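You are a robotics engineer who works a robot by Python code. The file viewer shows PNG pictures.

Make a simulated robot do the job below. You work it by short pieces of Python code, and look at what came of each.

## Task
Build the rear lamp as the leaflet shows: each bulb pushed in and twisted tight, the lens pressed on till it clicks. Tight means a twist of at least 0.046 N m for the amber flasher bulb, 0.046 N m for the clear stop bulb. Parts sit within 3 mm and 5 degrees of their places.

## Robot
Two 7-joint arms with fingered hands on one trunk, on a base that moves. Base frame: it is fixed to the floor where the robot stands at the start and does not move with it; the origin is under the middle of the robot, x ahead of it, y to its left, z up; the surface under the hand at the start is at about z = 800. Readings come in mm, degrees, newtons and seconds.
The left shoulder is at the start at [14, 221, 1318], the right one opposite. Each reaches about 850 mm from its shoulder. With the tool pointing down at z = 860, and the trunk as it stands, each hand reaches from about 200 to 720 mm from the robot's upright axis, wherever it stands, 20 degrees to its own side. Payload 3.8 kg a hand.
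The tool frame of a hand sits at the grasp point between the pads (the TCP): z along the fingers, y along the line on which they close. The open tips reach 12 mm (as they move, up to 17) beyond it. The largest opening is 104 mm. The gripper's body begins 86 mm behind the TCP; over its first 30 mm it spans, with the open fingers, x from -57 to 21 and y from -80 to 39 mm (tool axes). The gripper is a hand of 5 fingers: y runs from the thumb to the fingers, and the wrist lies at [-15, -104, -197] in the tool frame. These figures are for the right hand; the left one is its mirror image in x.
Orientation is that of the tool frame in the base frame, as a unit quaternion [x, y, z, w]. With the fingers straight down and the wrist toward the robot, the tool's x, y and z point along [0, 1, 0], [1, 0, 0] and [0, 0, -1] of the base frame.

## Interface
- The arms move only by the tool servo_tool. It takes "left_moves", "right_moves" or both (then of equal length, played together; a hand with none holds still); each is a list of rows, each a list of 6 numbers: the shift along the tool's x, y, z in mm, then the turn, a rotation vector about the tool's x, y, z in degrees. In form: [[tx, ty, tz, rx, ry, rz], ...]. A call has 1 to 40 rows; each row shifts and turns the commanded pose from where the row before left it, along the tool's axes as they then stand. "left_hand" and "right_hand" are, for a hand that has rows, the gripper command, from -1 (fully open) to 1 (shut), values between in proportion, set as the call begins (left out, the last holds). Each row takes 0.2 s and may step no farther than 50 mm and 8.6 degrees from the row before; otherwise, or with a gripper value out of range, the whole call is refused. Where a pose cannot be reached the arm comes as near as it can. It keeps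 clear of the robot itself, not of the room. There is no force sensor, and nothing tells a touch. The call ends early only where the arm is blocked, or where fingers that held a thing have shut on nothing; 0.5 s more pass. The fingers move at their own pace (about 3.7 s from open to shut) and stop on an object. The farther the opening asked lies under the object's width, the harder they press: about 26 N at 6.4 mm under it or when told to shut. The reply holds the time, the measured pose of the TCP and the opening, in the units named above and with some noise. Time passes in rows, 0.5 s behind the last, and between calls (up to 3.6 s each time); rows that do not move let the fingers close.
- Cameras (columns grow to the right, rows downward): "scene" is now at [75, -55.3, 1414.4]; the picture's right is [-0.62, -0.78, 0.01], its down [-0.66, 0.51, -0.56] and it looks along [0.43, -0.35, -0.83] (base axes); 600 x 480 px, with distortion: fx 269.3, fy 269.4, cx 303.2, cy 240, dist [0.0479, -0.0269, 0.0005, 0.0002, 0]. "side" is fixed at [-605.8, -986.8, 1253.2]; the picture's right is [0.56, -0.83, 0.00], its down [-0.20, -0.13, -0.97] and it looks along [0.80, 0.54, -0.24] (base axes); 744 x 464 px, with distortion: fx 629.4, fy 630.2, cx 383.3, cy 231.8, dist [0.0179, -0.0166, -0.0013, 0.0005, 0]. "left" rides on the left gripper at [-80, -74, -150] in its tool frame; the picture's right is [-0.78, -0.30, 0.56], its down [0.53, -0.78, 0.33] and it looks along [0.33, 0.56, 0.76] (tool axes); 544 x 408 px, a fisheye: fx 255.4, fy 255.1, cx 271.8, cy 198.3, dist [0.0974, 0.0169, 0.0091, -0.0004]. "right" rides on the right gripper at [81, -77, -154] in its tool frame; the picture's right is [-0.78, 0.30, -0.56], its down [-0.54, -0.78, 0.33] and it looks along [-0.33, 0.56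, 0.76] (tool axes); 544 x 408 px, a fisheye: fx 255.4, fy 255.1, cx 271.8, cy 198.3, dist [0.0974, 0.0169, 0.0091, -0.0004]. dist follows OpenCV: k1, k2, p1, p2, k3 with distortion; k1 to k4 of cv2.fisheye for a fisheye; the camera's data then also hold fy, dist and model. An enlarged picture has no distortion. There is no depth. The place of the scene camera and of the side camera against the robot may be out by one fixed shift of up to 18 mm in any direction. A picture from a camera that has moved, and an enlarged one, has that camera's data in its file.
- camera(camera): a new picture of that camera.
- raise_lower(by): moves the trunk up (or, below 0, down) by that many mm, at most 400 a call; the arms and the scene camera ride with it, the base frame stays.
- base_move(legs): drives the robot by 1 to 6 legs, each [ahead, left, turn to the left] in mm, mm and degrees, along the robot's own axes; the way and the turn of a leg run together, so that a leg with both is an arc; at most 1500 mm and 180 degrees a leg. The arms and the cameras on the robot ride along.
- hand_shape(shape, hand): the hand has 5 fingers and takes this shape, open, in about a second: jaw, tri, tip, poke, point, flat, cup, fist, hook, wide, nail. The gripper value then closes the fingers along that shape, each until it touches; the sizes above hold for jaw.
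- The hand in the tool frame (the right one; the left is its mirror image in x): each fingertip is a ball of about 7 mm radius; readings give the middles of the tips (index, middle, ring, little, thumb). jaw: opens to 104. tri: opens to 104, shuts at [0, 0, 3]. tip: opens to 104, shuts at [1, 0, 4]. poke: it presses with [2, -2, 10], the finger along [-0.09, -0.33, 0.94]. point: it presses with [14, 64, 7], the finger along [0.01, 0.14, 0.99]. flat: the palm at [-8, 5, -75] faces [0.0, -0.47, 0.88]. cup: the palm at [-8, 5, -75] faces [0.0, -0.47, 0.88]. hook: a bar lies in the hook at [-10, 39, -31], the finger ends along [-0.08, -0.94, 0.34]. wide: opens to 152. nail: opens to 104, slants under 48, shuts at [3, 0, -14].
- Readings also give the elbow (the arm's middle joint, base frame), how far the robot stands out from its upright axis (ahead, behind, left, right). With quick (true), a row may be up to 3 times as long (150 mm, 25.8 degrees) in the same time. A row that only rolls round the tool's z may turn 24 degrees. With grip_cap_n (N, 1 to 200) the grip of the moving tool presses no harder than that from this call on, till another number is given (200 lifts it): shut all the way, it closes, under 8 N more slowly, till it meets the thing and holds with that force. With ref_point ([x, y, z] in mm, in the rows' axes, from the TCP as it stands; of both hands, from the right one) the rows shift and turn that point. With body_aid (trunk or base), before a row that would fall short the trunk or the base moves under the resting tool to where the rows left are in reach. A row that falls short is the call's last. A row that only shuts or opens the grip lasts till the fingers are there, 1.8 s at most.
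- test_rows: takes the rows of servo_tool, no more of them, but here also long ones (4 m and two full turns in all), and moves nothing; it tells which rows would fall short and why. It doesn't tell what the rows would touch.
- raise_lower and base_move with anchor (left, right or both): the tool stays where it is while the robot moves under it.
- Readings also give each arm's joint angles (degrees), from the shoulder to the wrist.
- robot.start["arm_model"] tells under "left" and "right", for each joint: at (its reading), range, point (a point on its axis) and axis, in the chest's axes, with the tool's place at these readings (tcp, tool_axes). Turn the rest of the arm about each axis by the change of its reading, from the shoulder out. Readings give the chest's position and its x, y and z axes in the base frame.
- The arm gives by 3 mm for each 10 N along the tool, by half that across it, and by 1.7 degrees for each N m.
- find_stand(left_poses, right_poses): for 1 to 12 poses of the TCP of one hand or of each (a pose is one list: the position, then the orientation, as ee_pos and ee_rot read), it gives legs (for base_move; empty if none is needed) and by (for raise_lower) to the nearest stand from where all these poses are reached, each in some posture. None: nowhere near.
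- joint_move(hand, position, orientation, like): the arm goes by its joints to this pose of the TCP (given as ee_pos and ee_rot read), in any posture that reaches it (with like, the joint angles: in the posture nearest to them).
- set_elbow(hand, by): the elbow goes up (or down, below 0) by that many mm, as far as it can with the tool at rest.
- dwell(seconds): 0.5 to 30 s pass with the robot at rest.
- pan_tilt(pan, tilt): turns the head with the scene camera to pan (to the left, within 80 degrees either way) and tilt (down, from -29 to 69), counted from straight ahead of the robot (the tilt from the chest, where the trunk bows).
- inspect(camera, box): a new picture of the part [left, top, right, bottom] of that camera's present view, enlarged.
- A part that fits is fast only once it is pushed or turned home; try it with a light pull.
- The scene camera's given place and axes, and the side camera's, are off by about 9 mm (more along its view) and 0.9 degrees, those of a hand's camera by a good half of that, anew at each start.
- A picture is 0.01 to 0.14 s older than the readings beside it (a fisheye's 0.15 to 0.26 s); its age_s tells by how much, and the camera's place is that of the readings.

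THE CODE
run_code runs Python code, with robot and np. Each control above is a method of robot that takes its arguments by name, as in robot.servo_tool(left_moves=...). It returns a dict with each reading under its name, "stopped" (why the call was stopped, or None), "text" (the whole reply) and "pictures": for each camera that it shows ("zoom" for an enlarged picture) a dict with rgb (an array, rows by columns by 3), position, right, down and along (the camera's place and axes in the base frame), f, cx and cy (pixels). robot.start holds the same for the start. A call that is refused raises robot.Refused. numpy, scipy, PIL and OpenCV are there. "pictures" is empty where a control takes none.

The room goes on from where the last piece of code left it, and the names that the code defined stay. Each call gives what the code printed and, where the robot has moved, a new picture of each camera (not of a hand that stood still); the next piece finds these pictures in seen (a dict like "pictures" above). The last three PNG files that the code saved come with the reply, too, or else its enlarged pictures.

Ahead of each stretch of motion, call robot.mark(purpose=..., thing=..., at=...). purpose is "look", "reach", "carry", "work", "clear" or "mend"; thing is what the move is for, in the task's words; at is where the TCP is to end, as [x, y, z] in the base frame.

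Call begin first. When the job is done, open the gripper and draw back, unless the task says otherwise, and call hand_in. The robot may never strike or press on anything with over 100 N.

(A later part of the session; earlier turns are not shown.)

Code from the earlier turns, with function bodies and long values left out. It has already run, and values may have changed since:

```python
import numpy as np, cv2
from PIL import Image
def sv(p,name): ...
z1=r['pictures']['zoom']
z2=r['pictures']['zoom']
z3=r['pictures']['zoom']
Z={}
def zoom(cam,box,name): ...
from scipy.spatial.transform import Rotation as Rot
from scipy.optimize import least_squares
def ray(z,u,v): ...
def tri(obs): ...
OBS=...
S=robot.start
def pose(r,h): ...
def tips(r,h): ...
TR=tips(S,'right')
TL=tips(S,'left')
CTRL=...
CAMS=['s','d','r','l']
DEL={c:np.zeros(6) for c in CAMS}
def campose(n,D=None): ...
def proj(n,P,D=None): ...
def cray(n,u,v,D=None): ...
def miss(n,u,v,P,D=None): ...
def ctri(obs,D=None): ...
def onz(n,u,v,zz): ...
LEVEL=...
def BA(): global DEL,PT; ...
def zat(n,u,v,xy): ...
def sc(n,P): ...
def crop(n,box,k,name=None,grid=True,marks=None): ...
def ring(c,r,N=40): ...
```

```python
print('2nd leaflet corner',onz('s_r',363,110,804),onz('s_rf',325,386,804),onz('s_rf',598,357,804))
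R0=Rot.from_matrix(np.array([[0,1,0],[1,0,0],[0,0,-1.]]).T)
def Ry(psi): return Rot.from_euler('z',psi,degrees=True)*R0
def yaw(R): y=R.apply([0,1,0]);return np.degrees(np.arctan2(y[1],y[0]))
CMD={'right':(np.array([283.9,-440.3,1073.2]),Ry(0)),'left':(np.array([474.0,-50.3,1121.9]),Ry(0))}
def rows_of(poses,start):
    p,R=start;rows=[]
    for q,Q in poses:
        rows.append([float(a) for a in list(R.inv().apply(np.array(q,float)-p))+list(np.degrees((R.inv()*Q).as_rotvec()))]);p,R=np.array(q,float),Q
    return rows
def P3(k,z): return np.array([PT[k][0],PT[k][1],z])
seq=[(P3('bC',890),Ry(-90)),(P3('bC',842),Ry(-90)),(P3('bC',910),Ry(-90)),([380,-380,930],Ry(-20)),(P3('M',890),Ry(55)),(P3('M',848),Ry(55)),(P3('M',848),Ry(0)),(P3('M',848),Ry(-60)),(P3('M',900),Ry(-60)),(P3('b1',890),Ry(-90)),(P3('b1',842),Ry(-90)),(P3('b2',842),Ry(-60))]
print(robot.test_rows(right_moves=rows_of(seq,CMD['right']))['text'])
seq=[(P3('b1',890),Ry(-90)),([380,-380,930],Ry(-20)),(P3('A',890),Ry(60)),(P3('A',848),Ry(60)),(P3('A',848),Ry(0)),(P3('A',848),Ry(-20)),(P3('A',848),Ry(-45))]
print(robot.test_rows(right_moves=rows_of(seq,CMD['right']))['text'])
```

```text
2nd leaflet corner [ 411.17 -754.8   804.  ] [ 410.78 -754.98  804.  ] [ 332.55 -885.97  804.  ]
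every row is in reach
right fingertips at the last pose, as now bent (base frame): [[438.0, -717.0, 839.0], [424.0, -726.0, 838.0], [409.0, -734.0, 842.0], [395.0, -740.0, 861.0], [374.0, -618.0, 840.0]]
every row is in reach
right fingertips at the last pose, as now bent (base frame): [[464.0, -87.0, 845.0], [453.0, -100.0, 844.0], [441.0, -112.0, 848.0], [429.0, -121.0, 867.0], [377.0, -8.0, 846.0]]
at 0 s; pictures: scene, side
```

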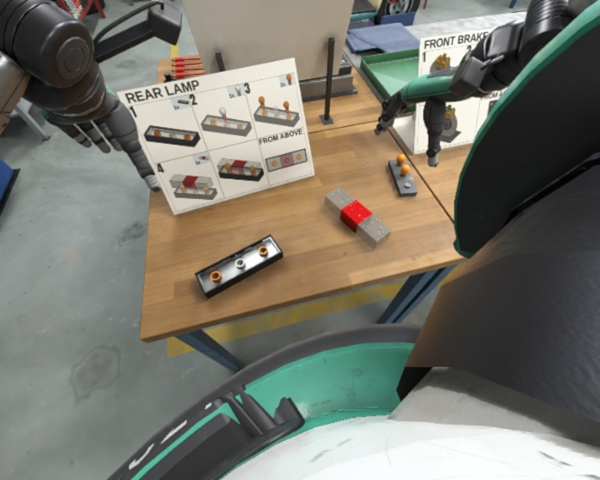

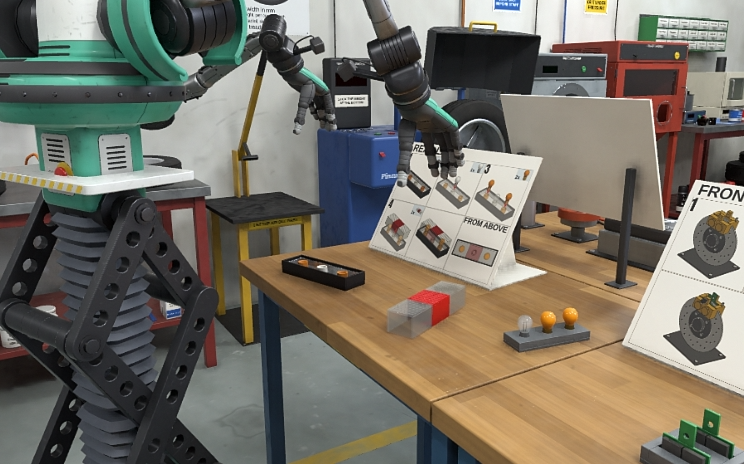

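```python
seq=[(P3('bC',885),Ry(25)),(P3('bC',840),Ry(25)),(P3('bC',910),Ry(25)),([380,-380,930],Ry(40)),(P3('M',890),Ry(55)),(P3('M',845),Ry(55)),(P3('M',845),Ry(0)),(P3('M',845),Ry(-70))]
print(robot.test_rows(right_moves=rows_of(seq,CMD['right']))['text'])
robot.mark(purpose="reach",thing="clear stop bulb",at=[329,-618.5,842])
r=robot.hand_shape(shape="tri",hand="right");print(r['text'])
```

```text
right hand would fall short: row 7, 8 (row 7: joint 5, 7 at its end (1 is at the shoulder); short by 2.0 mm and 26.0 degrees; another posture of the arm reaches the last pose; with body_aid the robot looks for a place from which the rows are in reach)
right fingertips at the last pose, as now bent (base frame): [[438.0, -164.0, 842.0], [423.0, -171.0, 841.0], [407.0, -177.0, 845.0], [392.0, -180.0, 864.0], [392.0, -56.0, 843.0]]
time_s: 0.9
left_ee_pos: [474.3, -50.6, 1122.1]
left_ee_rot: [0.707, 0.707, 0.0, 0.001]
left_finger_gap: 103.5
left_shape: jaw
left_fingertips: [[-5.8, 59.0, 3.5], [11.5, 58.7, 3.6], [27.7, 59.5, 0.3], [43.5, 57.7, -19.3], [-0.1, -58.9, 1.8]]
left_joint angles: [59.2, 9.8, -58.4, 101.7, 23.9, -104.0, 61.9]
left_elbow: [269.3, 248.1, 1178.1]
right_ee_pos: [284.0, -440.5, 1073.3]
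right_ee_rot: [0.707, 0.707, 0.0, 0.0]
right_finger_gap: 102.2
right_shape: tri
right_fingertips: [[7.6, 58.2, 3.0], [-8.7, 58.9, 4.5], [-24.8, -8.1, -50.1], [-36.0, -9.5, -55.2], [0.0, -58.7, 1.7]]
right_joint angles: [13.7, 142.1, -57.5, 135.7, 77.9, 2.4, 37.2]
right_elbow: [-21.0, -422.5, 1528.8]
trunk travel left (down, up): [-388.0, 68.0]
robot x, y, heading: [3.0, -1.1, 0.1]
stands out: [550.0, 316.0, 309.0, 507.0]
chest position: [-26.3, 0.0, 1318.2]
chest axes: [[0.9999, 0.0, -0.0135], [0.0, 1.0, 0.0001], [0.0135, -0.0001, 0.9999]]
head pan, tilt: [-38.4, 55.7]
at 1 s; pictures: scene, side
```

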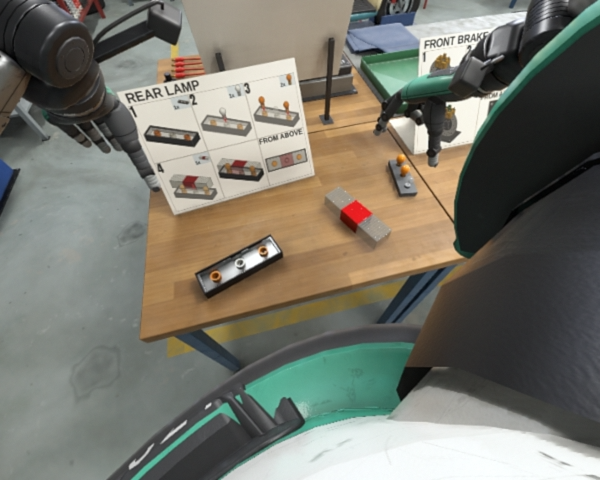

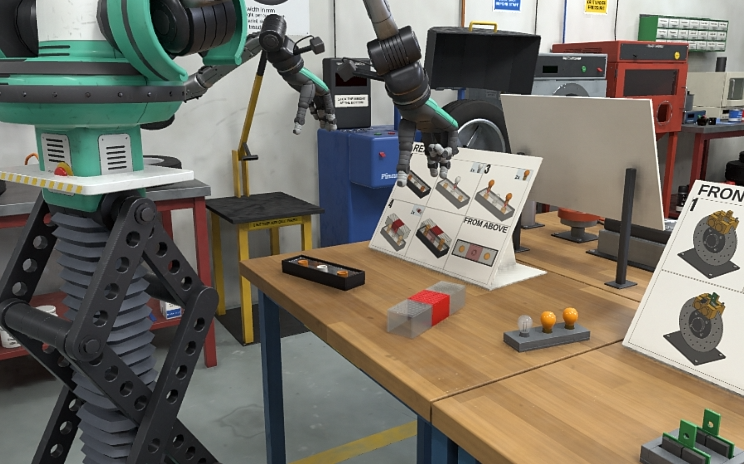

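```python
from scipy.interpolate import PchipInterpolator, CubicSpline
def path(h,wps,vmax=35.,wmax=7.,ease=True,n=None,start=None):
    """smooth path through waypoints [(pos,R)], returns list of poses"""
    p0,Q0=start or CMD[h]
    ps=[np.array(p0,float)]+[np.array(w[0],float) for w in wps]
    rv=[np.zeros(3)]+[np.degrees((w[1]*Q0.inv()).as_rotvec()) for w in wps]
    X=np.hstack([ps,rv]);d=np.diff(X,axis=0)
    t=np.concatenate([[0],np.cumsum(np.maximum(np.linalg.norm(d[:,:3],axis=1)/vmax,np.linalg.norm(d[:,3:],axis=1)/wmax)+1e-6)])
    f=PchipInterpolator(t,X);tt=np.linspace(0,t[-1],600);Y=f(tt);d=np.diff(Y,axis=0)
    s=np.concatenate([[0],np.cumsum(np.maximum(np.linalg.norm(d[:,:3],axis=1)/vmax,np.linalg.norm(d[:,3:],axis=1)/wmax)+1e-9)])
    N=n or max(1,int(np.ceil(s[-1])))
    while True:
        w=np.ones(N)
        if ease:
            for i,a in enumerate([.35,.7]):
                if i<N: w[i]=min(w[i],a);w[-1-i]=min(w[-1-i],a)
        if n or w.sum()/w.max()>=s[-1]: break
        N+=1
    Y=f(np.interp(np.cumsum(w)/w.sum()*s[-1],s,tt))
    return [(y[:3],Rot.from_rotvec(np.radians(y[3:]))*Q0) for y in Y]
def chain(h,*legs):
    out=[];st=CMD[h]
    for wps,kw in legs:
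        out+=path(h,wps,start=st,**kw);st=out[-1]
    return out
def show(r,h='right'):
    p,R=pose(r,h)
    print('t',r['time_s'],'stopped',r['stopped'],'| pos',p,'err',p-CMD[h][0],'yaw %.1f'%yaw(R),'roterr',np.degrees((R*CMD[h][1].inv()).as_rotvec()),'gap',r[h+'_finger_gap'])
    print(' tips',r[h+'_fingertips'],'\n joints',r[h+'_joint angles'],'elbow',r[h+'_elbow'],'chest',r['chest position'])
def go(h,poses,gap=None,**kw):
    global last
    a={h+'_moves':rows_of(poses,CMD[h])}
    if gap is not None: a[h+'_hand']=float(np.clip(1-gap/52.,-1,1))
    last=robot.servo_tool(**a,**kw);CMD[h]=(np.array(poses[-1][0],float),poses[-1][1]);show(last,h)
    if last['stopped']: print(last['text'])
    return last
for ps in [-90,-75,5,15]:
    seq=[(P3('bC',885),Ry(ps)),(P3('bC',840),Ry(ps)),(P3('bC',910),Ry(ps)),([380,-380,930],Ry((ps+50)/2)),(P3('M',890),Ry(50)),(P3('M',845),Ry(50))]+[(P3('M',845),Ry(a)) for a in (25,0,-25,-50,-75,-100)]
    print(ps,robot.test_rows(right_moves=rows_of(seq,CMD['right']))['text'].split('\n')[0])
```

```text
-90 every row is in reach
-75 every row is in reach
5 right hand would fall short: row 8, 9, 10, 11, 12 (row 8: joint 5, 7 at its end (1 is at the shoulder); short by 2.0 mm and 26.0 degrees; another posture of the arm reaches the last pose; with body_aid the robot looks for a place from which the rows are in reach)
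15 right hand would fall short: row 8, 9, 10, 11, 12 (row 8: joint 5, 7 at its end (1 is at the shoulder); short by 2.0 mm and 26.0 degrees; another posture of the arm reaches the last pose; with body_aid the robot looks for a place from which the rows are in reach)
at 1 s; pictures: scene, side
```

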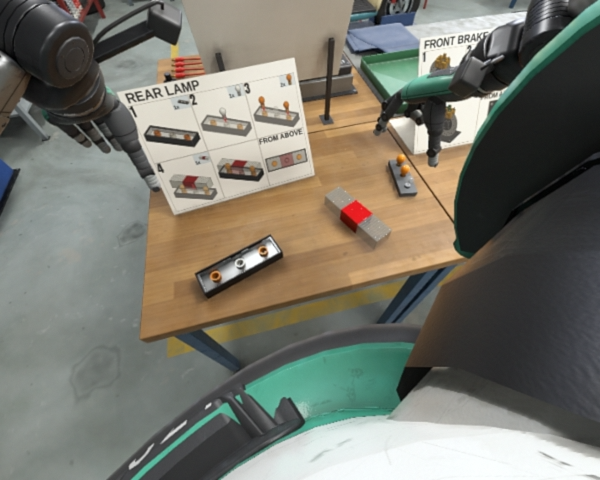

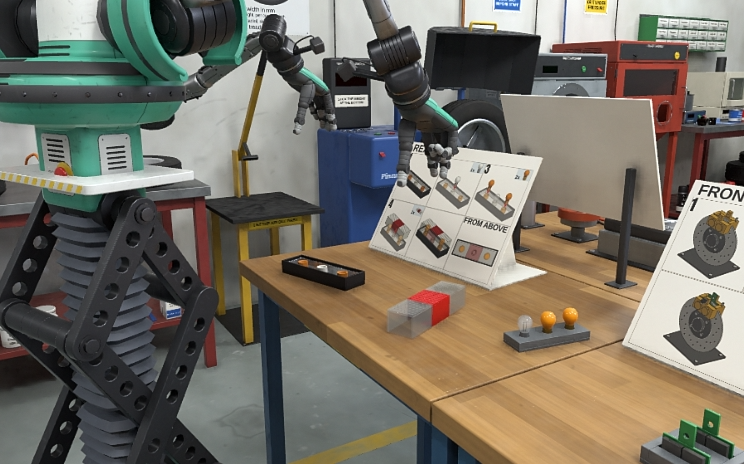

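```python
ps=path('right',[(P3('bC',935)+[-4,18,0],Ry(-78)),(P3('bC',875),Ry(-85))],vmax=40,wmax=8)
seq=[(P3('bC',840),Ry(-85)),(P3('bC',910),Ry(-85)),([380,-380,930],Ry(-15)),(P3('M',890),Ry(55)),(P3('M',845),Ry(55))]+[(P3('M',845),Ry(a)) for a in (25,0,-25,-50,-75,-100)]
t=robot.test_rows(right_moves=rows_of(ps+seq,CMD['right']))['text'];print(len(ps),t)
if t.startswith('every row'):
    go('right',ps,gap=42)
    zoom("side",[462,275,586,352],'d_1')
    zoom("right",[205,170,325,290],'r_1')
    zoom("scene",[360,140,460,220],'s_1')
```

```text
14 every row is in reach
right fingertips at the last pose, as now bent (base frame): [[411.0, -170.0, 842.0], [394.0, -168.0, 841.0], [390.0, -99.0, 896.0], [379.0, -96.0, 901.0], [423.0, -54.0, 843.0]]
t 4.2 stopped None | pos [ 328.2 -618.5  874.5] err [-0.91  0.01 -0.5 ] yaw -84.6 roterr [0.11 0.12 0.39] gap 42.1
 tips [[9.5, 27.2, 4.8], [-8.7, 28.8, 4.3], [-24.5, -6.8, -54.8], [-35.3, -7.5, -61.8], [0.2, -28.8, 3.4]] 
 joints [38.6, 85.7, -77.2, 89.8, 41.8, -59.7, 115.9] elbow [49.1, -512.8, 1284.0] chest [-26.2, -0.1, 1318.2]
d_1 6.01 times; it has an f, cx and cy of its own (462, 744, 3)
r_1 4.34 times; it has an f, cx and cy of its own (544, 544, 3)
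s_1 6.03 times; it has an f, cx and cy of its own (479, 600, 3)
at 4 s; pictures: scene, right, side, d_1.png, r_1.png, s_1.png
```

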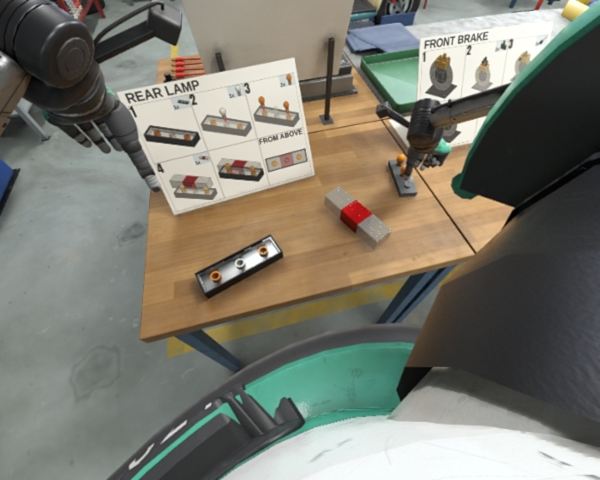

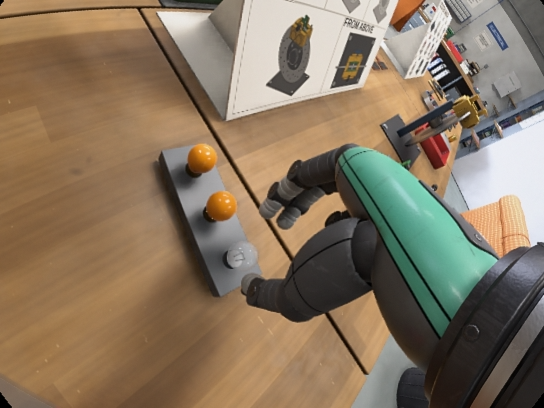

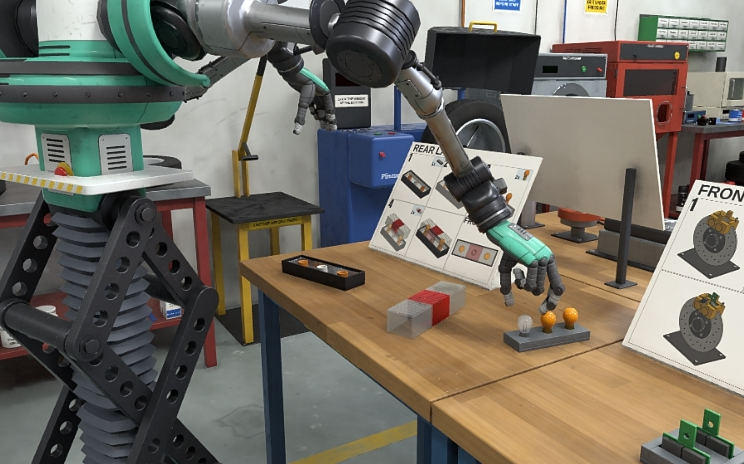

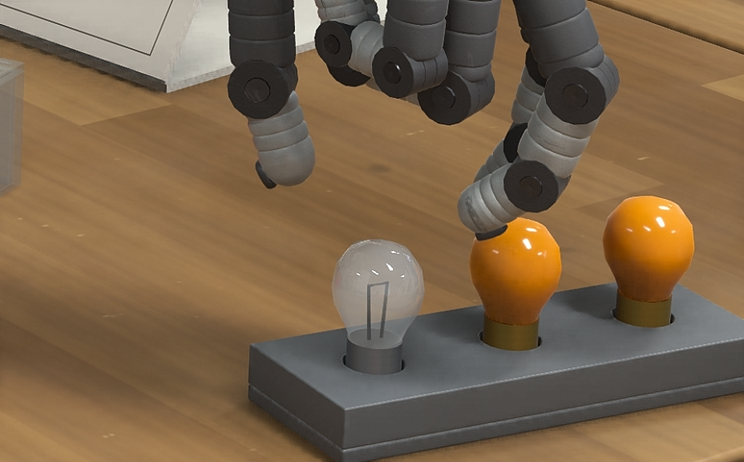

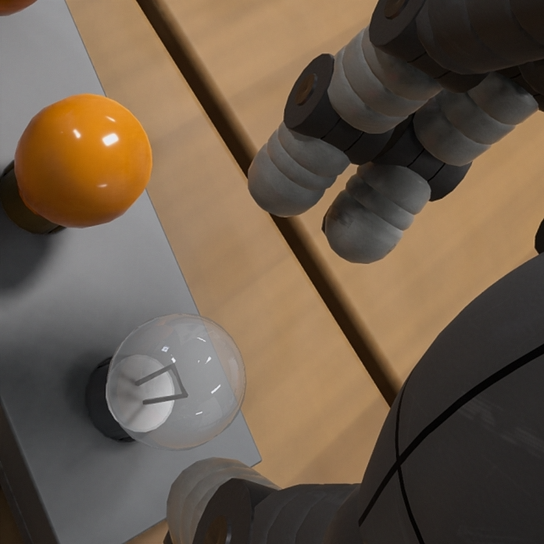

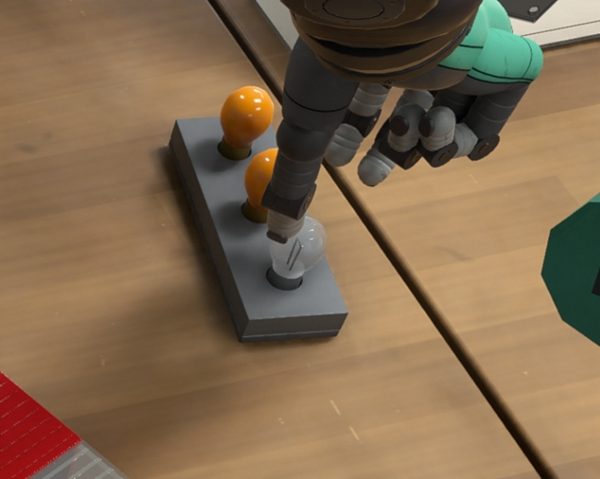

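```python
def sph(n,c,r,N=48):
    o,R=campose(n);d=np.array(c)-o;d/=np.linalg.norm(d);a=np.cross(d,[0,0,1.]);a/=np.linalg.norm(a);b=np.cross(d,a)
    t=np.linspace(0,2*np.pi,N,endpoint=False);return np.array(c)+r*(np.outer(np.cos(t),a)+np.outer(np.sin(t),b))
zoom("right",[145,130,315,305],'r_2')
T1=tips(last,'right')
for n,box,k in [('d_1',[230,100,720,400],2),('r_1',[0,60,460,544],2),('r_2',[0,0,544,544],2)]:
    crop(n,box,k,marks=[(sph(n,PT[b],12.5),(0,0,255)) for b in ['bC','b1','b2']]+[(sph(n,T1[i],7),(255,0,0)) for i in (0,1,4)]+[(PT[b],(255,0,0)) for b in ['kNL','kNR']])
```

```text
r_2 2.83 times; it has an f, cx and cy of its own (544, 544, 3)
at 4 s; pictures: d_1_c.png, r_1_c.png, r_2_c.png
```

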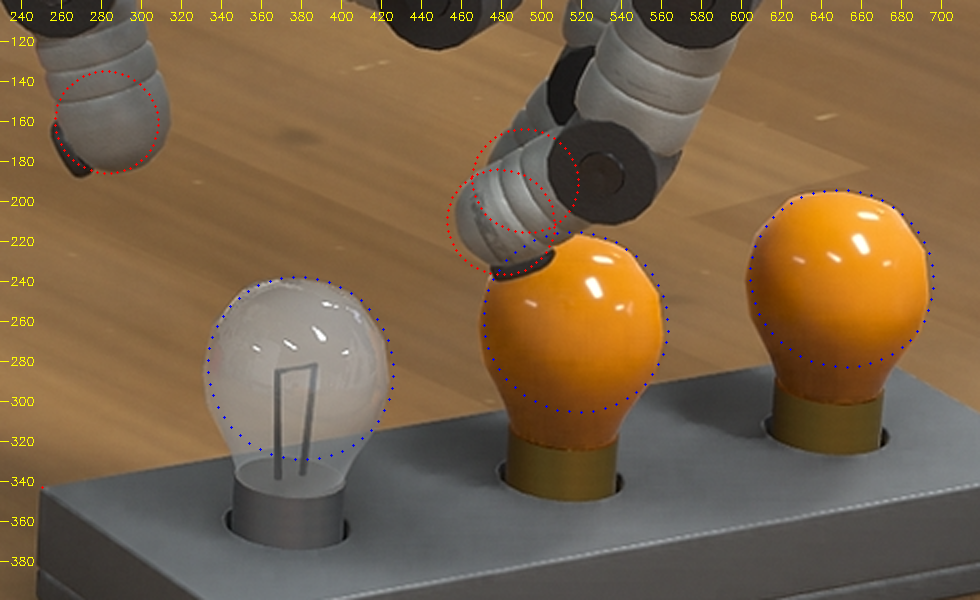

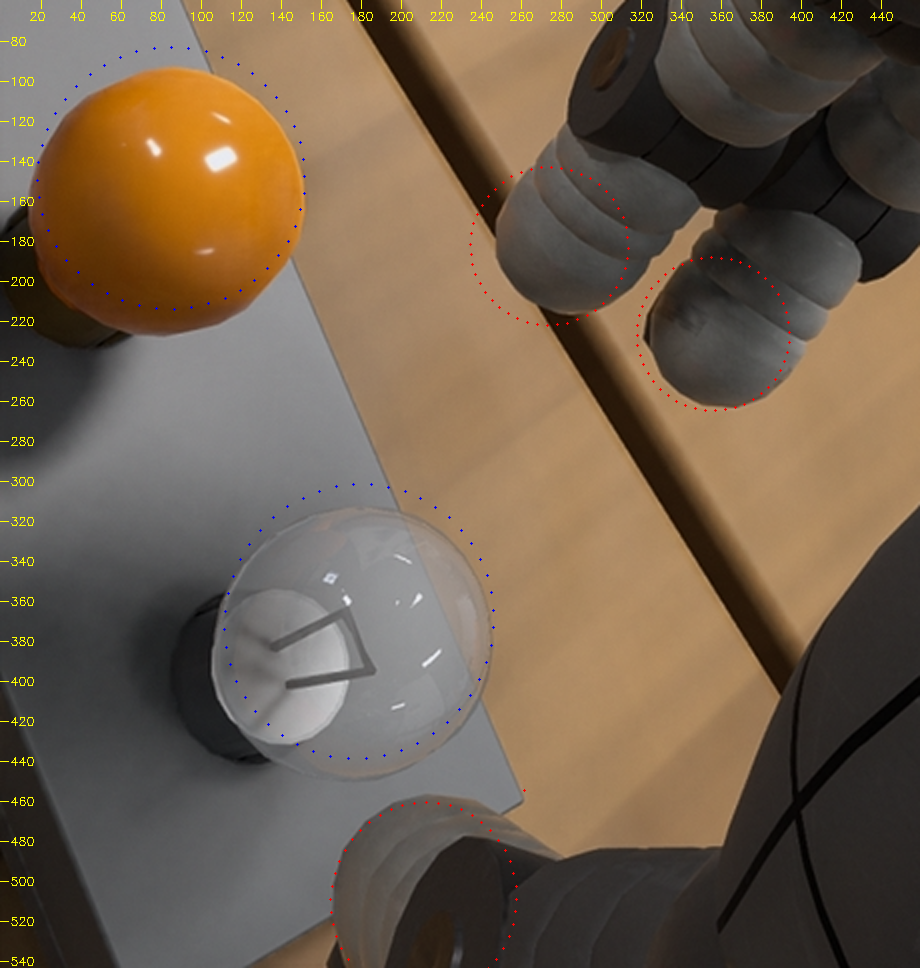

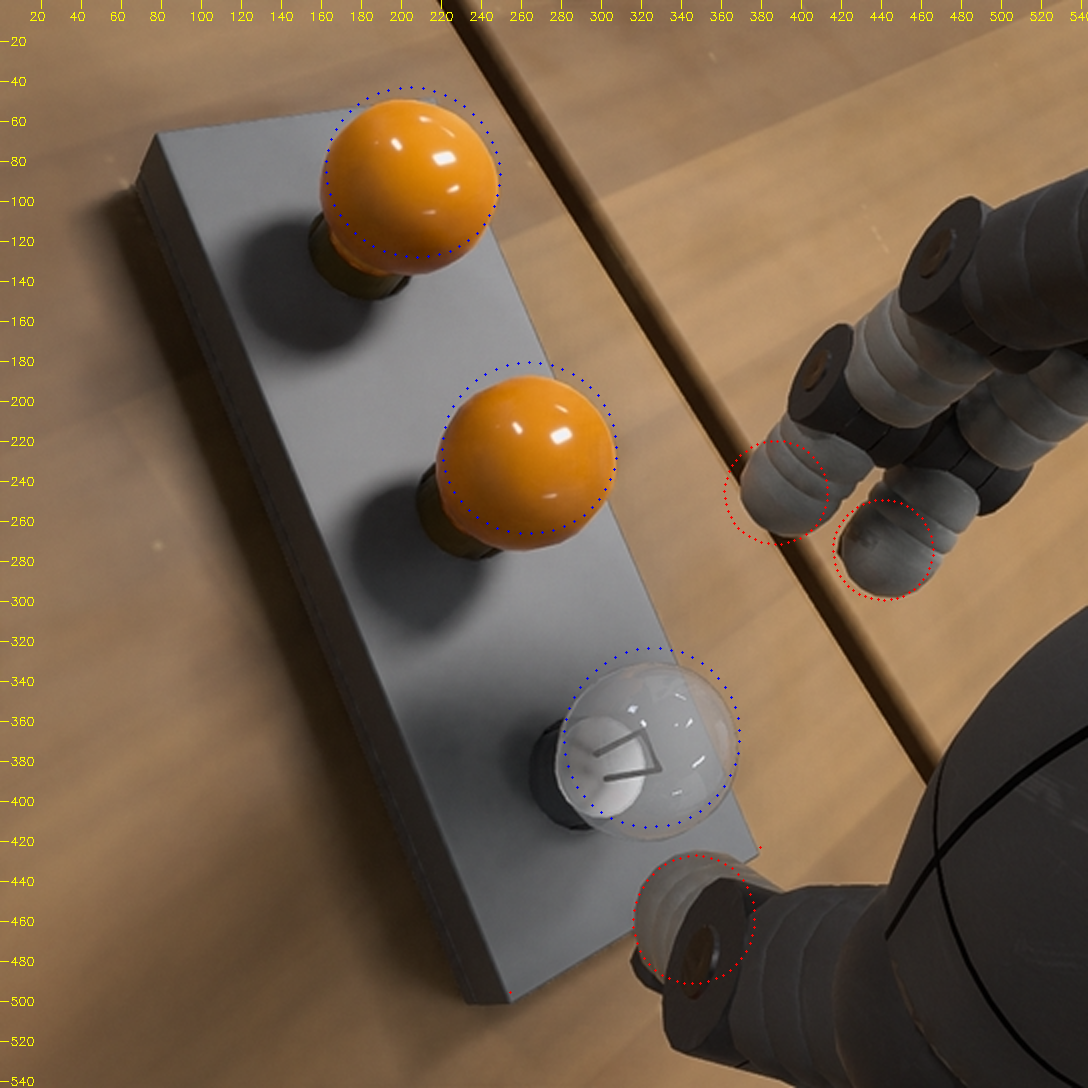

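```python
OBS['bC']=[('s_r',334,296),('d_r',240,194.5),('r_1',177,381),('r_2',324,375)]
OBS['b1']=[('s_r',301,213),('d_r',377.5,171.5),('r_1',83,159),('r_2',263,230)]
OBS['b2']=[('s_r',270,136),('d_r',510.5,150),('r_2',204,92)]
OBS['kNR'].append(('r_2',379,427));OBS['kNL'].append(('r_2',254,501))
OBS['kFL']=[('r_2',78,66),('s_r',183,147)]
CTRL+=[('d_1',288,160,T1[4]),('d_1',482,209,T1[1]),('r_1',284,180,T1[0]),('r_1',360,226,T1[1]),('s_1',374,172,T1[1]),('s_1',339,153,T1[0])]
BA()
```

```text
s [-6.24 14.88 15.85 -0.87 -1.17  0.91] [1.24 1.16 0.67 0.11 0.09 0.07]
d [-9.34  9.92  8.2  -0.36 -0.42  0.19] [1.9  1.92 1.61 0.09 0.09 0.08]
r [ 4.31  2.43  7.6   0.25 -0.18 -0.07] [0.59 0.6  0.61 0.1  0.11 0.07]
l [ -3.78  -3.27 -15.8   -0.27  -0.52   0.07] [0.84 0.9  0.98 0.15 0.15 0.08]
A [418.84 -49.68 827.36] [0.81 0.57 0.67] [0.2, 0.0, 0.2, 0.3]
M [ 412.55 -111.12  827.33] [0.76 0.51 0.67] [0.3, 0.2, 0.4, 0.1]
B [ 406.44 -173.04  827.27] [0.72 0.46 0.66] [0.4, 0.1, 0.1, 0.2]
hFL [453.33 -15.54 829.93] [0.85 0.6  0.67] [0.2, 0.4, 0.1, 0.3]
hFR [ 432.82 -213.55  830.01] [0.71 0.45 0.64] [0.2, 0.1, 0.2, 0.1]
hNR [ 372.94 -207.65  830.05] [0.71 0.46 0.64] [1.0, 0.4, 1.2, 0.5]
hNL [392.49  -9.75 830.1 ] [0.82 0.62 0.66] [0.4, 0.2, 0.4, 0.6]
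rFL [ 371.57 -398.76  841.53] [0.61 0.46 0.53] [0.3, 0.3, 0.3]
rFR [ 372.05 -451.98  841.41] [0.6  0.47 0.52] [0.1, 0.1, 0.1]
rNR [ 310.01 -451.67  841.49] [0.57 0.47 0.52] [0.2, 0.3, 0.3]
rNL [ 310.27 -398.27  841.53] [0.58 0.46 0.53] [0.1, 0.6, 0.3]
lFL [ 436.47 -398.71  841.42] [0.67 0.47 0.53] [0.3, 0.3, 0.2]
lFR [ 436.71 -451.82  841.31] [0.67 0.51 0.53] [0.6, 0.7, 0.3]
lNR [ 244.59 -451.06  841.3 ] [0.57 0.49 0.53] [0.3, 0.9, 0.4]
lNL [ 244.87 -397.29  841.41] [0.58 0.48 0.52] [0.7, 0.5, 0.2]
bC [ 328.9  -616.85  839.78] [0.47 0.47 0.6 ] [0.7, 0.3, 0.3, 0.2]
b1 [ 366.31 -642.34  839.77] [0.46 0.52 0.61] [0.8, 0.4, 0.3, 0.1]
b2 [ 403.6  -667.76  839.7 ] [0.54 0.6  0.63] [0.6, 0.6, 0.3]
kNL [ 321.83 -583.38  816.58] [0.54 0.49 0.62] [0.5, 0.4, 0.1]
kNR [ 294.92 -622.5   816.51] [0.54 0.51 0.61] [0.2, 0.0, 0.2]
pTR [ 687.9  -498.8  1063.89] [0.94 0.62 0.79] [0.6, 0.5, 0.2, 0.6]
pBR [ 544.03 -452.37  803.83] [0.8  0.57 0.9 ] [1.0, 0.8, 0.3, 0.5]
pBL [669.74 -52.41 804.45] [1.26 0.76 1.1 ] [0.3, 0.6, 1.4, 2.1, 0.8]
pTL [ 807.07  -96.76 1068.07] [6.39 0.66 3.08] [0.0, 0.0]
pO1 [ 608.1  -353.88  859.48] [0.84 0.52 0.85] [0.5, 0.3, 0.5, 0.6]
pO2 [ 585.12 -426.32  859.63] [0.8  0.55 0.84] [0.4, 0.6, 0.7, 0.2]
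kFL [ 437.27 -662.65  815.36] [0.9  1.62 2.14] [0.1, 0.1]
[('s_rf', 1.1), ('s_rf', 1.7), ('s_rf', 0.6), ('d_rf', 0.5), ('d_rf', 0.6), ('d_rf', 0.3), ('d_rf', 0.9), ('d_rf', 1.0), ('d_lf', 0.6), ('d_lf', 0.5), ('d_lf', 1.2), ('d_lf', 0.1), ('d_lf', 0.7), ('s_lf', 0.7), ('s_lf', 1.4), ('s_lf', 0.5), ('s_lf', 0.5), ('r_rf', 0.8), ('r_rf', 0.8), ('r_rf', 1.6), ('r_rf', 1.1), ('l_lf', 0.6), ('l_lf', 0.1), ('l_lf', 0.4), ('l_lf', 0.9), ('d_1', 0.5), ('d_1', 0.6), ('r_1', 1.6), ('r_1', 0.6), ('s_1', 0.8), ('s_1', 0.3)]
at 4 s; pictures: none, as the robot has not moved
```

```python
GOFF=np.array([0,0.8,3.8])
tg=PT['bC']-Ry(-85).apply(GOFF)+[0.3,0,0.2]
robot.mark(purpose="reach",thing="clear stop bulb",at=[float(a) for a in tg])
go('right',path('right',[(tg,Ry(-85))],vmax=14))
go('right',[CMD['right']],gap=0,grip_cap_n=10)
zoom("side",[462,285,586,362],'d_2')
zoom("right",[215,180,315,280],'r_3')
```

```text
t 5.4 stopped None | pos [ 329.9 -617.3  845.2] err [ 0.77 -1.25  1.42] yaw -85.3 roterr [ 0.1   0.23 -0.3 ] gap 42.1
 tips [[9.5, 27.2, 4.8], [-8.7, 28.8, 4.3], [-24.5, -6.8, -54.8], [-35.3, -7.5, -61.8], [0.2, -28.8, 3.4]] 
 joints [36.8, 81.3, -77.9, 85.1, 39.8, -57.9, 118.2] elbow [62.5, -503.9, 1263.1] chest [-26.2, 0.0, 1318.2]
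t 7.3 stopped None | pos [ 330.  -616.9  845.5] err [ 0.87 -0.85  1.72] yaw -85.3 roterr [ 0.11  0.12 -0.3 ] gap 17.5
 tips [[8.5, 14.7, 3.6], [-8.7, 15.4, 4.5], [-25.1, -6.8, -58.8], [-35.6, -7.7, -65.0], [0.8, -16.7, 3.0]] 
 joints [36.8, 81.3, -77.9, 85.2, 39.8, -57.9, 118.2] elbow [62.5, -503.9, 1263.1] chest [-26.3, 0.1, 1318.2]
d_2 6.01 times; it has an f, cx and cy of its own (462, 744, 3)
r_3 5.26 times; it has an f, cx and cy of its own (544, 544, 3)
at 7 s; pictures: scene, right, side, d_2.png, r_3.png
```

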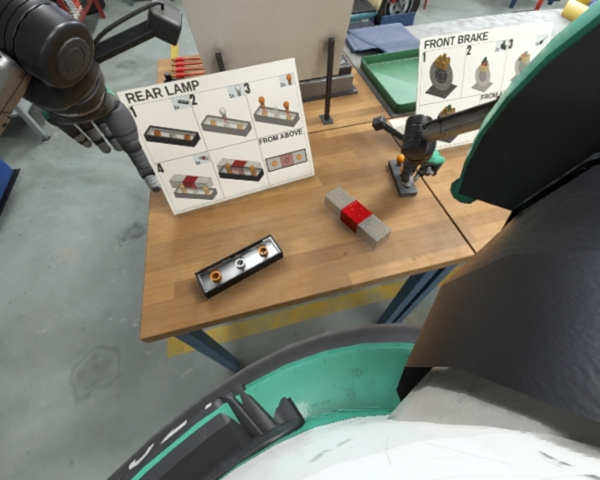

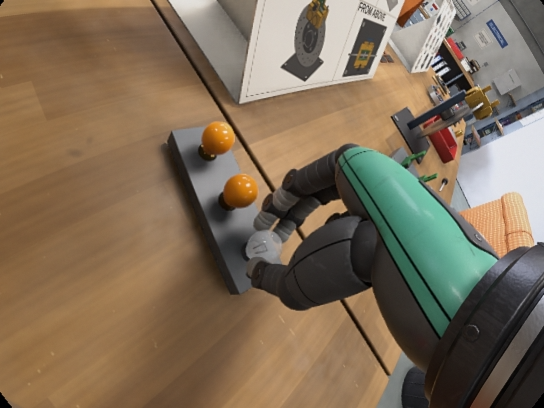

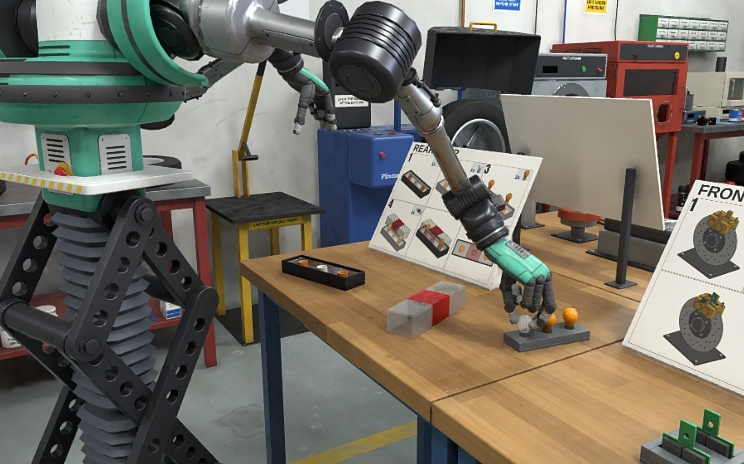

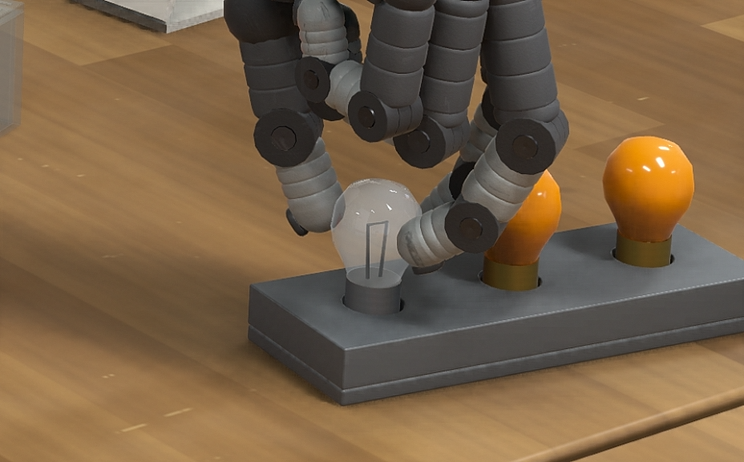

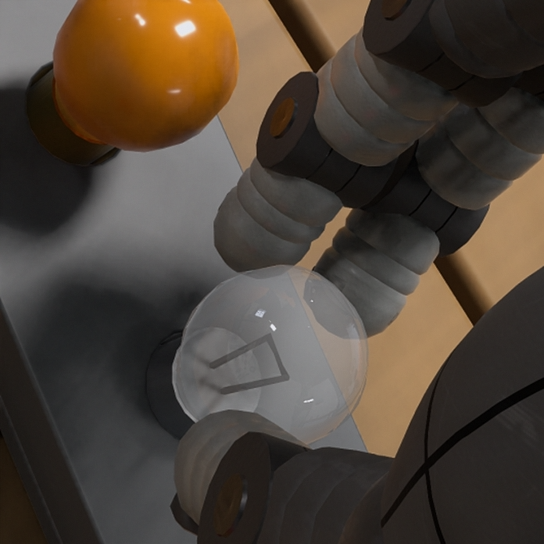

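```python
robot.mark(purpose="carry",thing="clear stop bulb",at=[412.5,-111,851])
p=CMD['right'][0]
go('right',[(p+[0,0,dz],Ry(-85)) for dz in (4,11,22,36,48,55)])
zoom("side",[462,265,586,342],'d_3')
zoom("right",[215,190,315,290],'r_4')
zoom("scene",[370,125,470,205],'s_3')
```

```text
t 8.9 stopped None | pos [ 328.5 -617.2  898.7] err [-0.63 -1.15 -0.08] yaw -85.2 roterr [ 0.11  0.12 -0.19] gap 16.5
 tips [[8.2, 15.1, 4.8], [-9.8, 15.0, 4.3], [-24.7, -4.2, -66.1], [-37.3, -4.3, -69.7], [0.1, -16.5, 3.0]] 
 joints [38.7, 88.5, -75.0, 93.4, 43.2, -62.1, 115.0] elbow [42.1, -510.7, 1294.6] chest [-26.3, 0.1, 1318.2]
d_3 6.01 times; it has an f, cx and cy of its own (462, 744, 3)
r_4 5.22 times; it has an f, cx and cy of its own (544, 544, 3)
s_3 6.03 times; it has an f, cx and cy of its own (479, 600, 3)
at 9 s; pictures: scene, right, side, d_3.png, r_4.png, s_3.png
```

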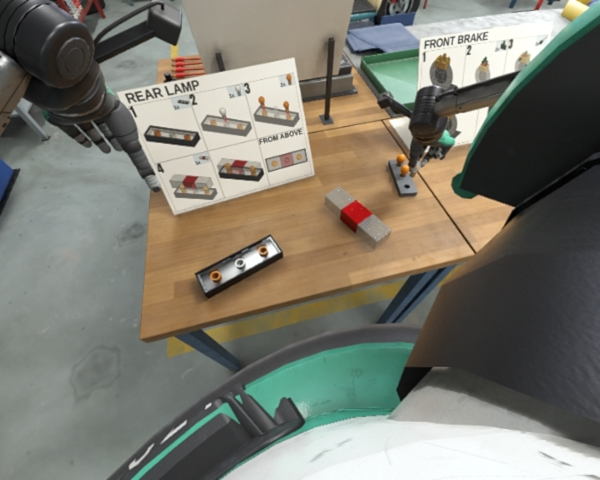

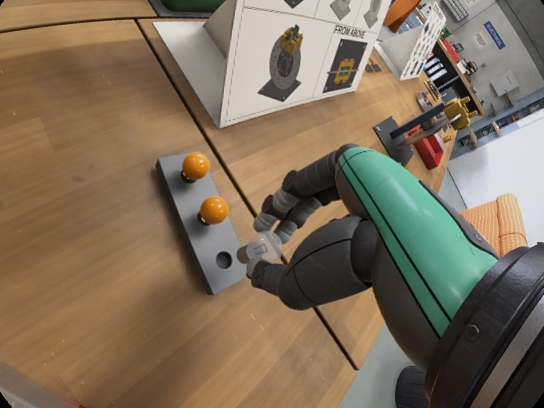

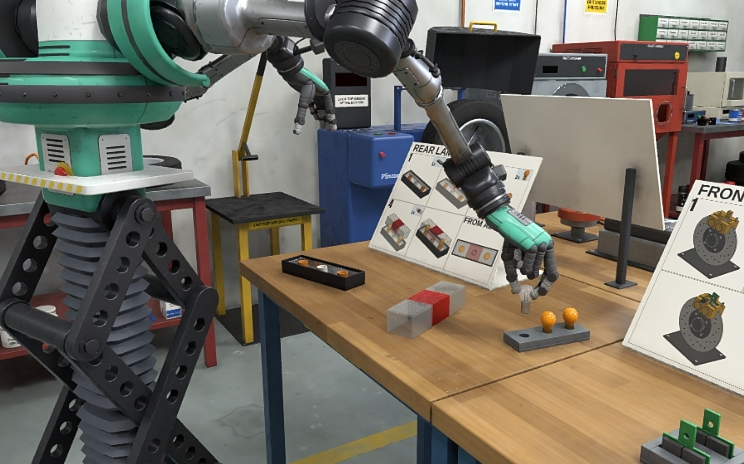

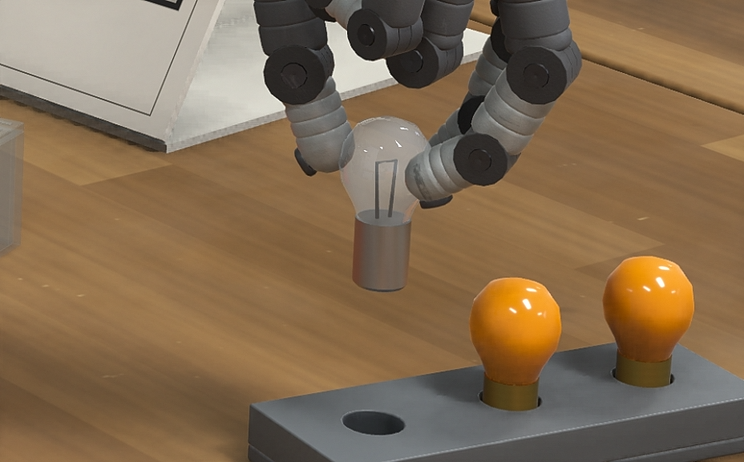

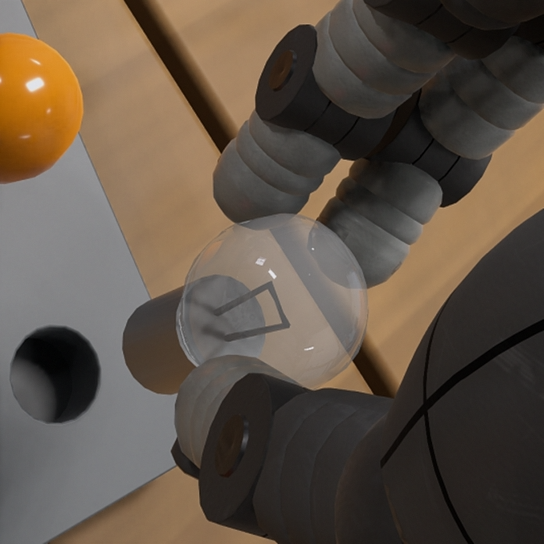

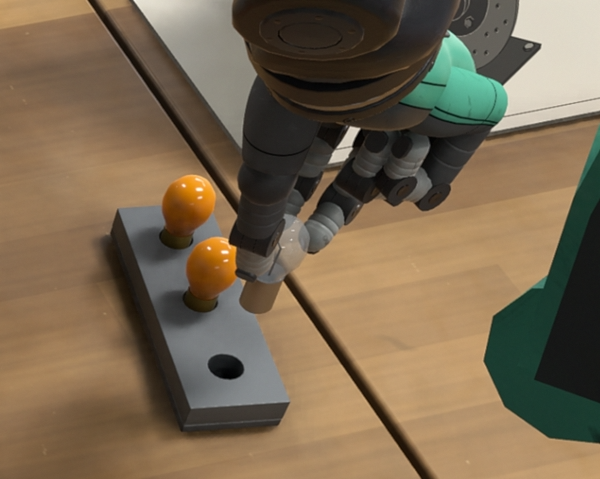

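```python
bb,e1=ctri([('d_3',380,281),('r_4',163,348),('s_3',256,300)])
bt,e2=ctri([('d_3',383.5,216),('r_4',220,322)])
gc,e3=ctri([('d_3',386,161),('r_4',274,302)])
print(bb,e1,bt,e2,gc,e3)
p,R=pose(last,'right')
print([R.inv().apply(x-p) for x in (bb,bt,gc)])
def ringax(c,ax,r,N=40):
    ax=ax/np.linalg.norm(ax);a=np.cross(ax,[0,1,0.]);a/=np.linalg.norm(a);b=np.cross(ax,a)
    t=np.linspace(0,2*np.pi,N,endpoint=False);return np.array(c)+r*(np.outer(np.cos(t),a)+np.outer(np.sin(t),b))
def bulbmarks(n,bb,gc):
    ax=(gc-bb)/np.linalg.norm(gc-bb)
    return [(ringax(bb,ax,7.6),(0,0,255)),(ringax(bb+19*ax,ax,7.6),(0,0,255)),(sph(n,gc,12.5),(255,0,0))]
crop('d_3',[310,100,460,310],4,marks=bulbmarks('d_3',bb,gc))
crop('r_4',[100,190,390,420],3,marks=bulbmarks('r_4',bb,gc))
crop('s_3',[215,200,335,330],6,marks=bulbmarks('s_3',bb,gc))
print('hole',ctri([('d_3',373.5,423.5),('r_4',55,374),('s_3',226,367)]))
```

```text
[ 327.05 -617.05  859.33] [0.5, 0.7, 0.8] [ 327.19 -617.27  877.68] [0.1, 0.1] [ 327.66 -616.99  893.35] [0.1, 0.1]
[array([-1.36, -0.19, 39.38]), array([-1.27,  0.  , 21.03]), array([-0.81, -0.27,  5.35])]
hole (array([ 327.61, -617.65,  816.67]), [0.3, 1.1, 0.9])
at 9 s; pictures: d_3_c.png, r_4_c.png, s_3_c.png
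```

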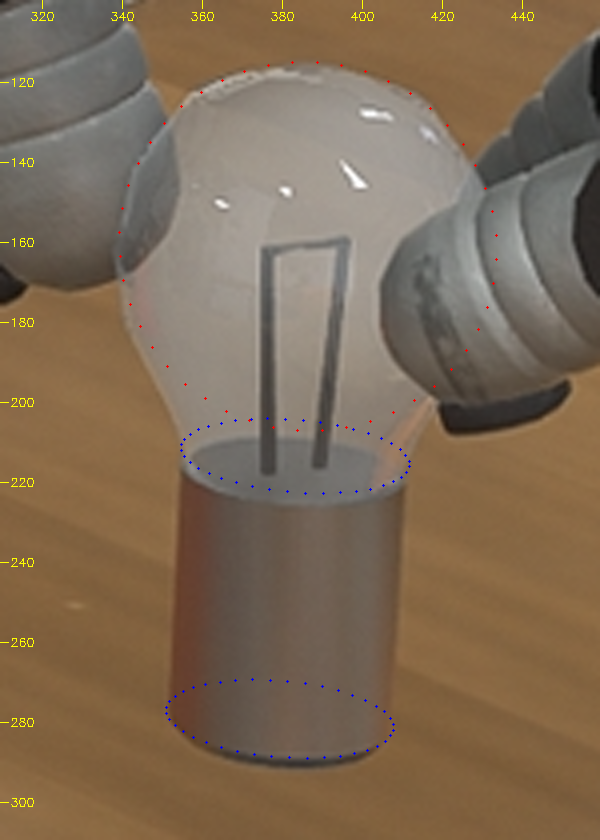

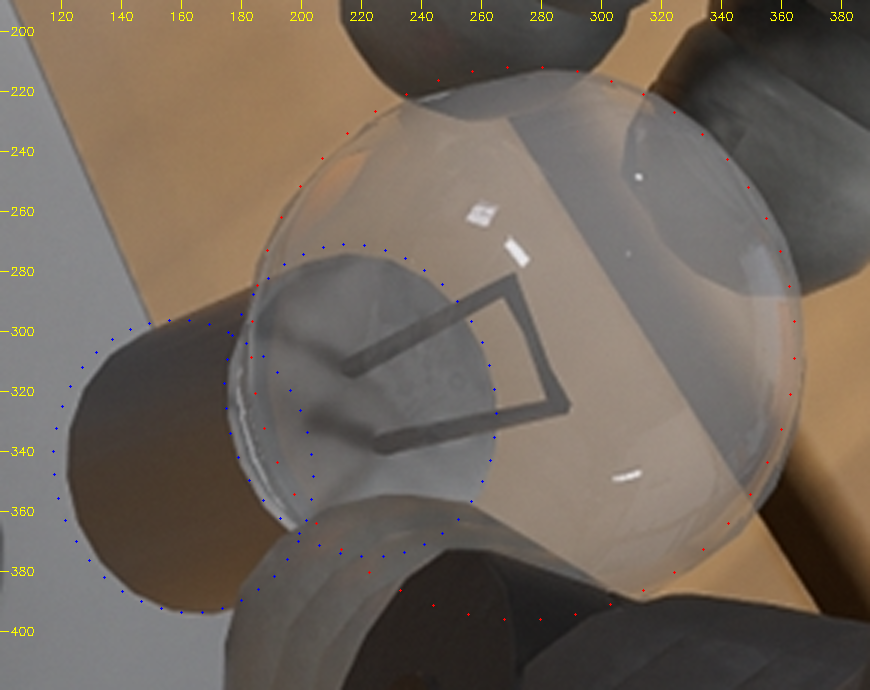

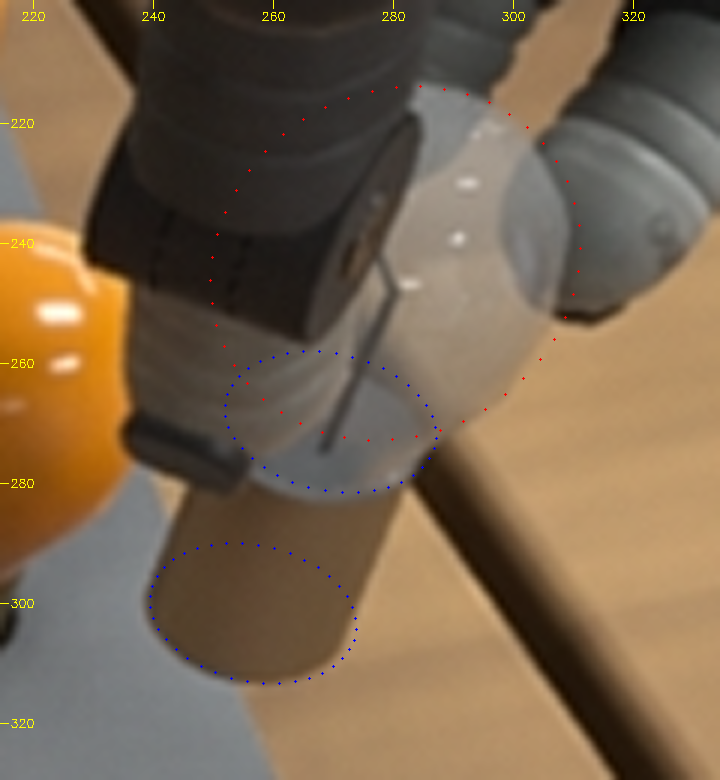

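```python
BB=np.array([-1.2,-0.2,39.4])
for psi in (60,75,90):
    tg=PT['M']+[0,0,9]-Ry(psi).apply(BB)
    ps=path('right',[([365,-400,925],Ry((psi-85)/2-10)),(tg+[-4,-25,30],Ry(psi-10)),(tg,Ry(psi))],vmax=40,wmax=8)
    seq=[(P3('M',849),Ry(a)) for a in (psi,30,0,-25,-50)]
    print(psi,len(ps),robot.test_rows(right_moves=rows_of(ps+seq,CMD['right']))['text'].split('\n')[0])
```

```text
60 21 every row is in reach
75 22 every row is in reach
90 24 every row is in reach
at 9 s; pictures: scene, side
```

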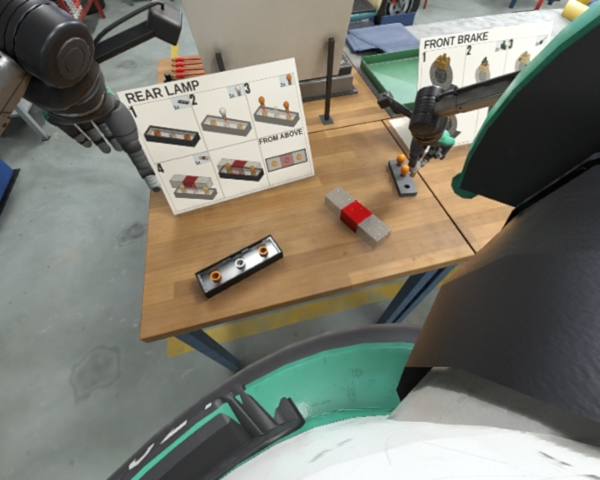

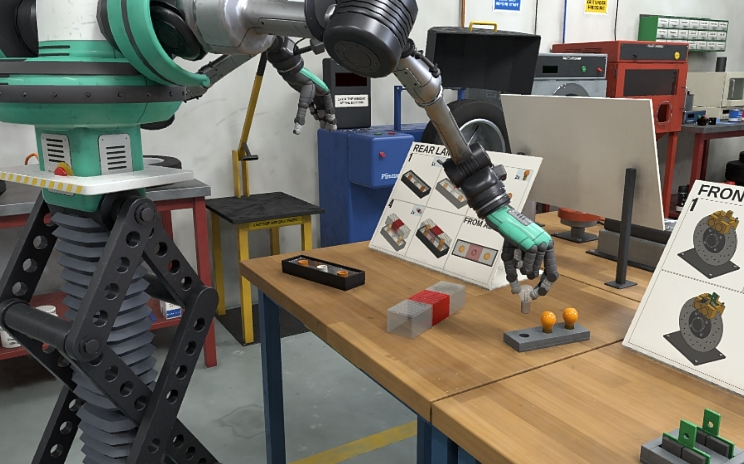

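```python
psi=75
tg=PT['M']+[0,0,7]-Ry(psi).apply(BB)
go('right',path('right',[([365,-400,925],Ry((psi-85)/2-10)),(tg+[-4,-25,30],Ry(psi-10)),(tg,Ry(psi))],vmax=40,wmax=8))
zoom("side",[262,225,386,302],'d_4')
zoom("right",[205,200,305,300],'r_5')
zoom("scene",[190,215,290,295],'s_4')
```

```text
t 13.7 stopped None | pos [ 411.3 -111.3  872.1] err [-0.14 -0.69 -1.63] yaw 75.2 roterr [0.37 0.18 0.18] gap 16.5
 tips [[8.2, 15.1, 4.8], [-9.2, 15.4, 3.7], [-24.7, -4.2, -66.1], [-37.3, -4.3, -69.7], [-0.8, -16.8, 2.3]] 
 joints [51.4, 50.5, -81.7, 96.1, 87.7, -39.5, -41.8] elbow [178.5, -428.9, 1189.2] chest [-26.5, -0.3, 1318.8]
d_4 6.00 times; it has an f, cx and cy of its own (462, 744, 3)
r_5 5.14 times; it has an f, cx and cy of its own (544, 544, 3)
s_4 6.00 times; it has an f, cx and cy of its own (479, 600, 3)
at 14 s; pictures: scene, right, side, d_4.png, r_5.png, s_4.png
```

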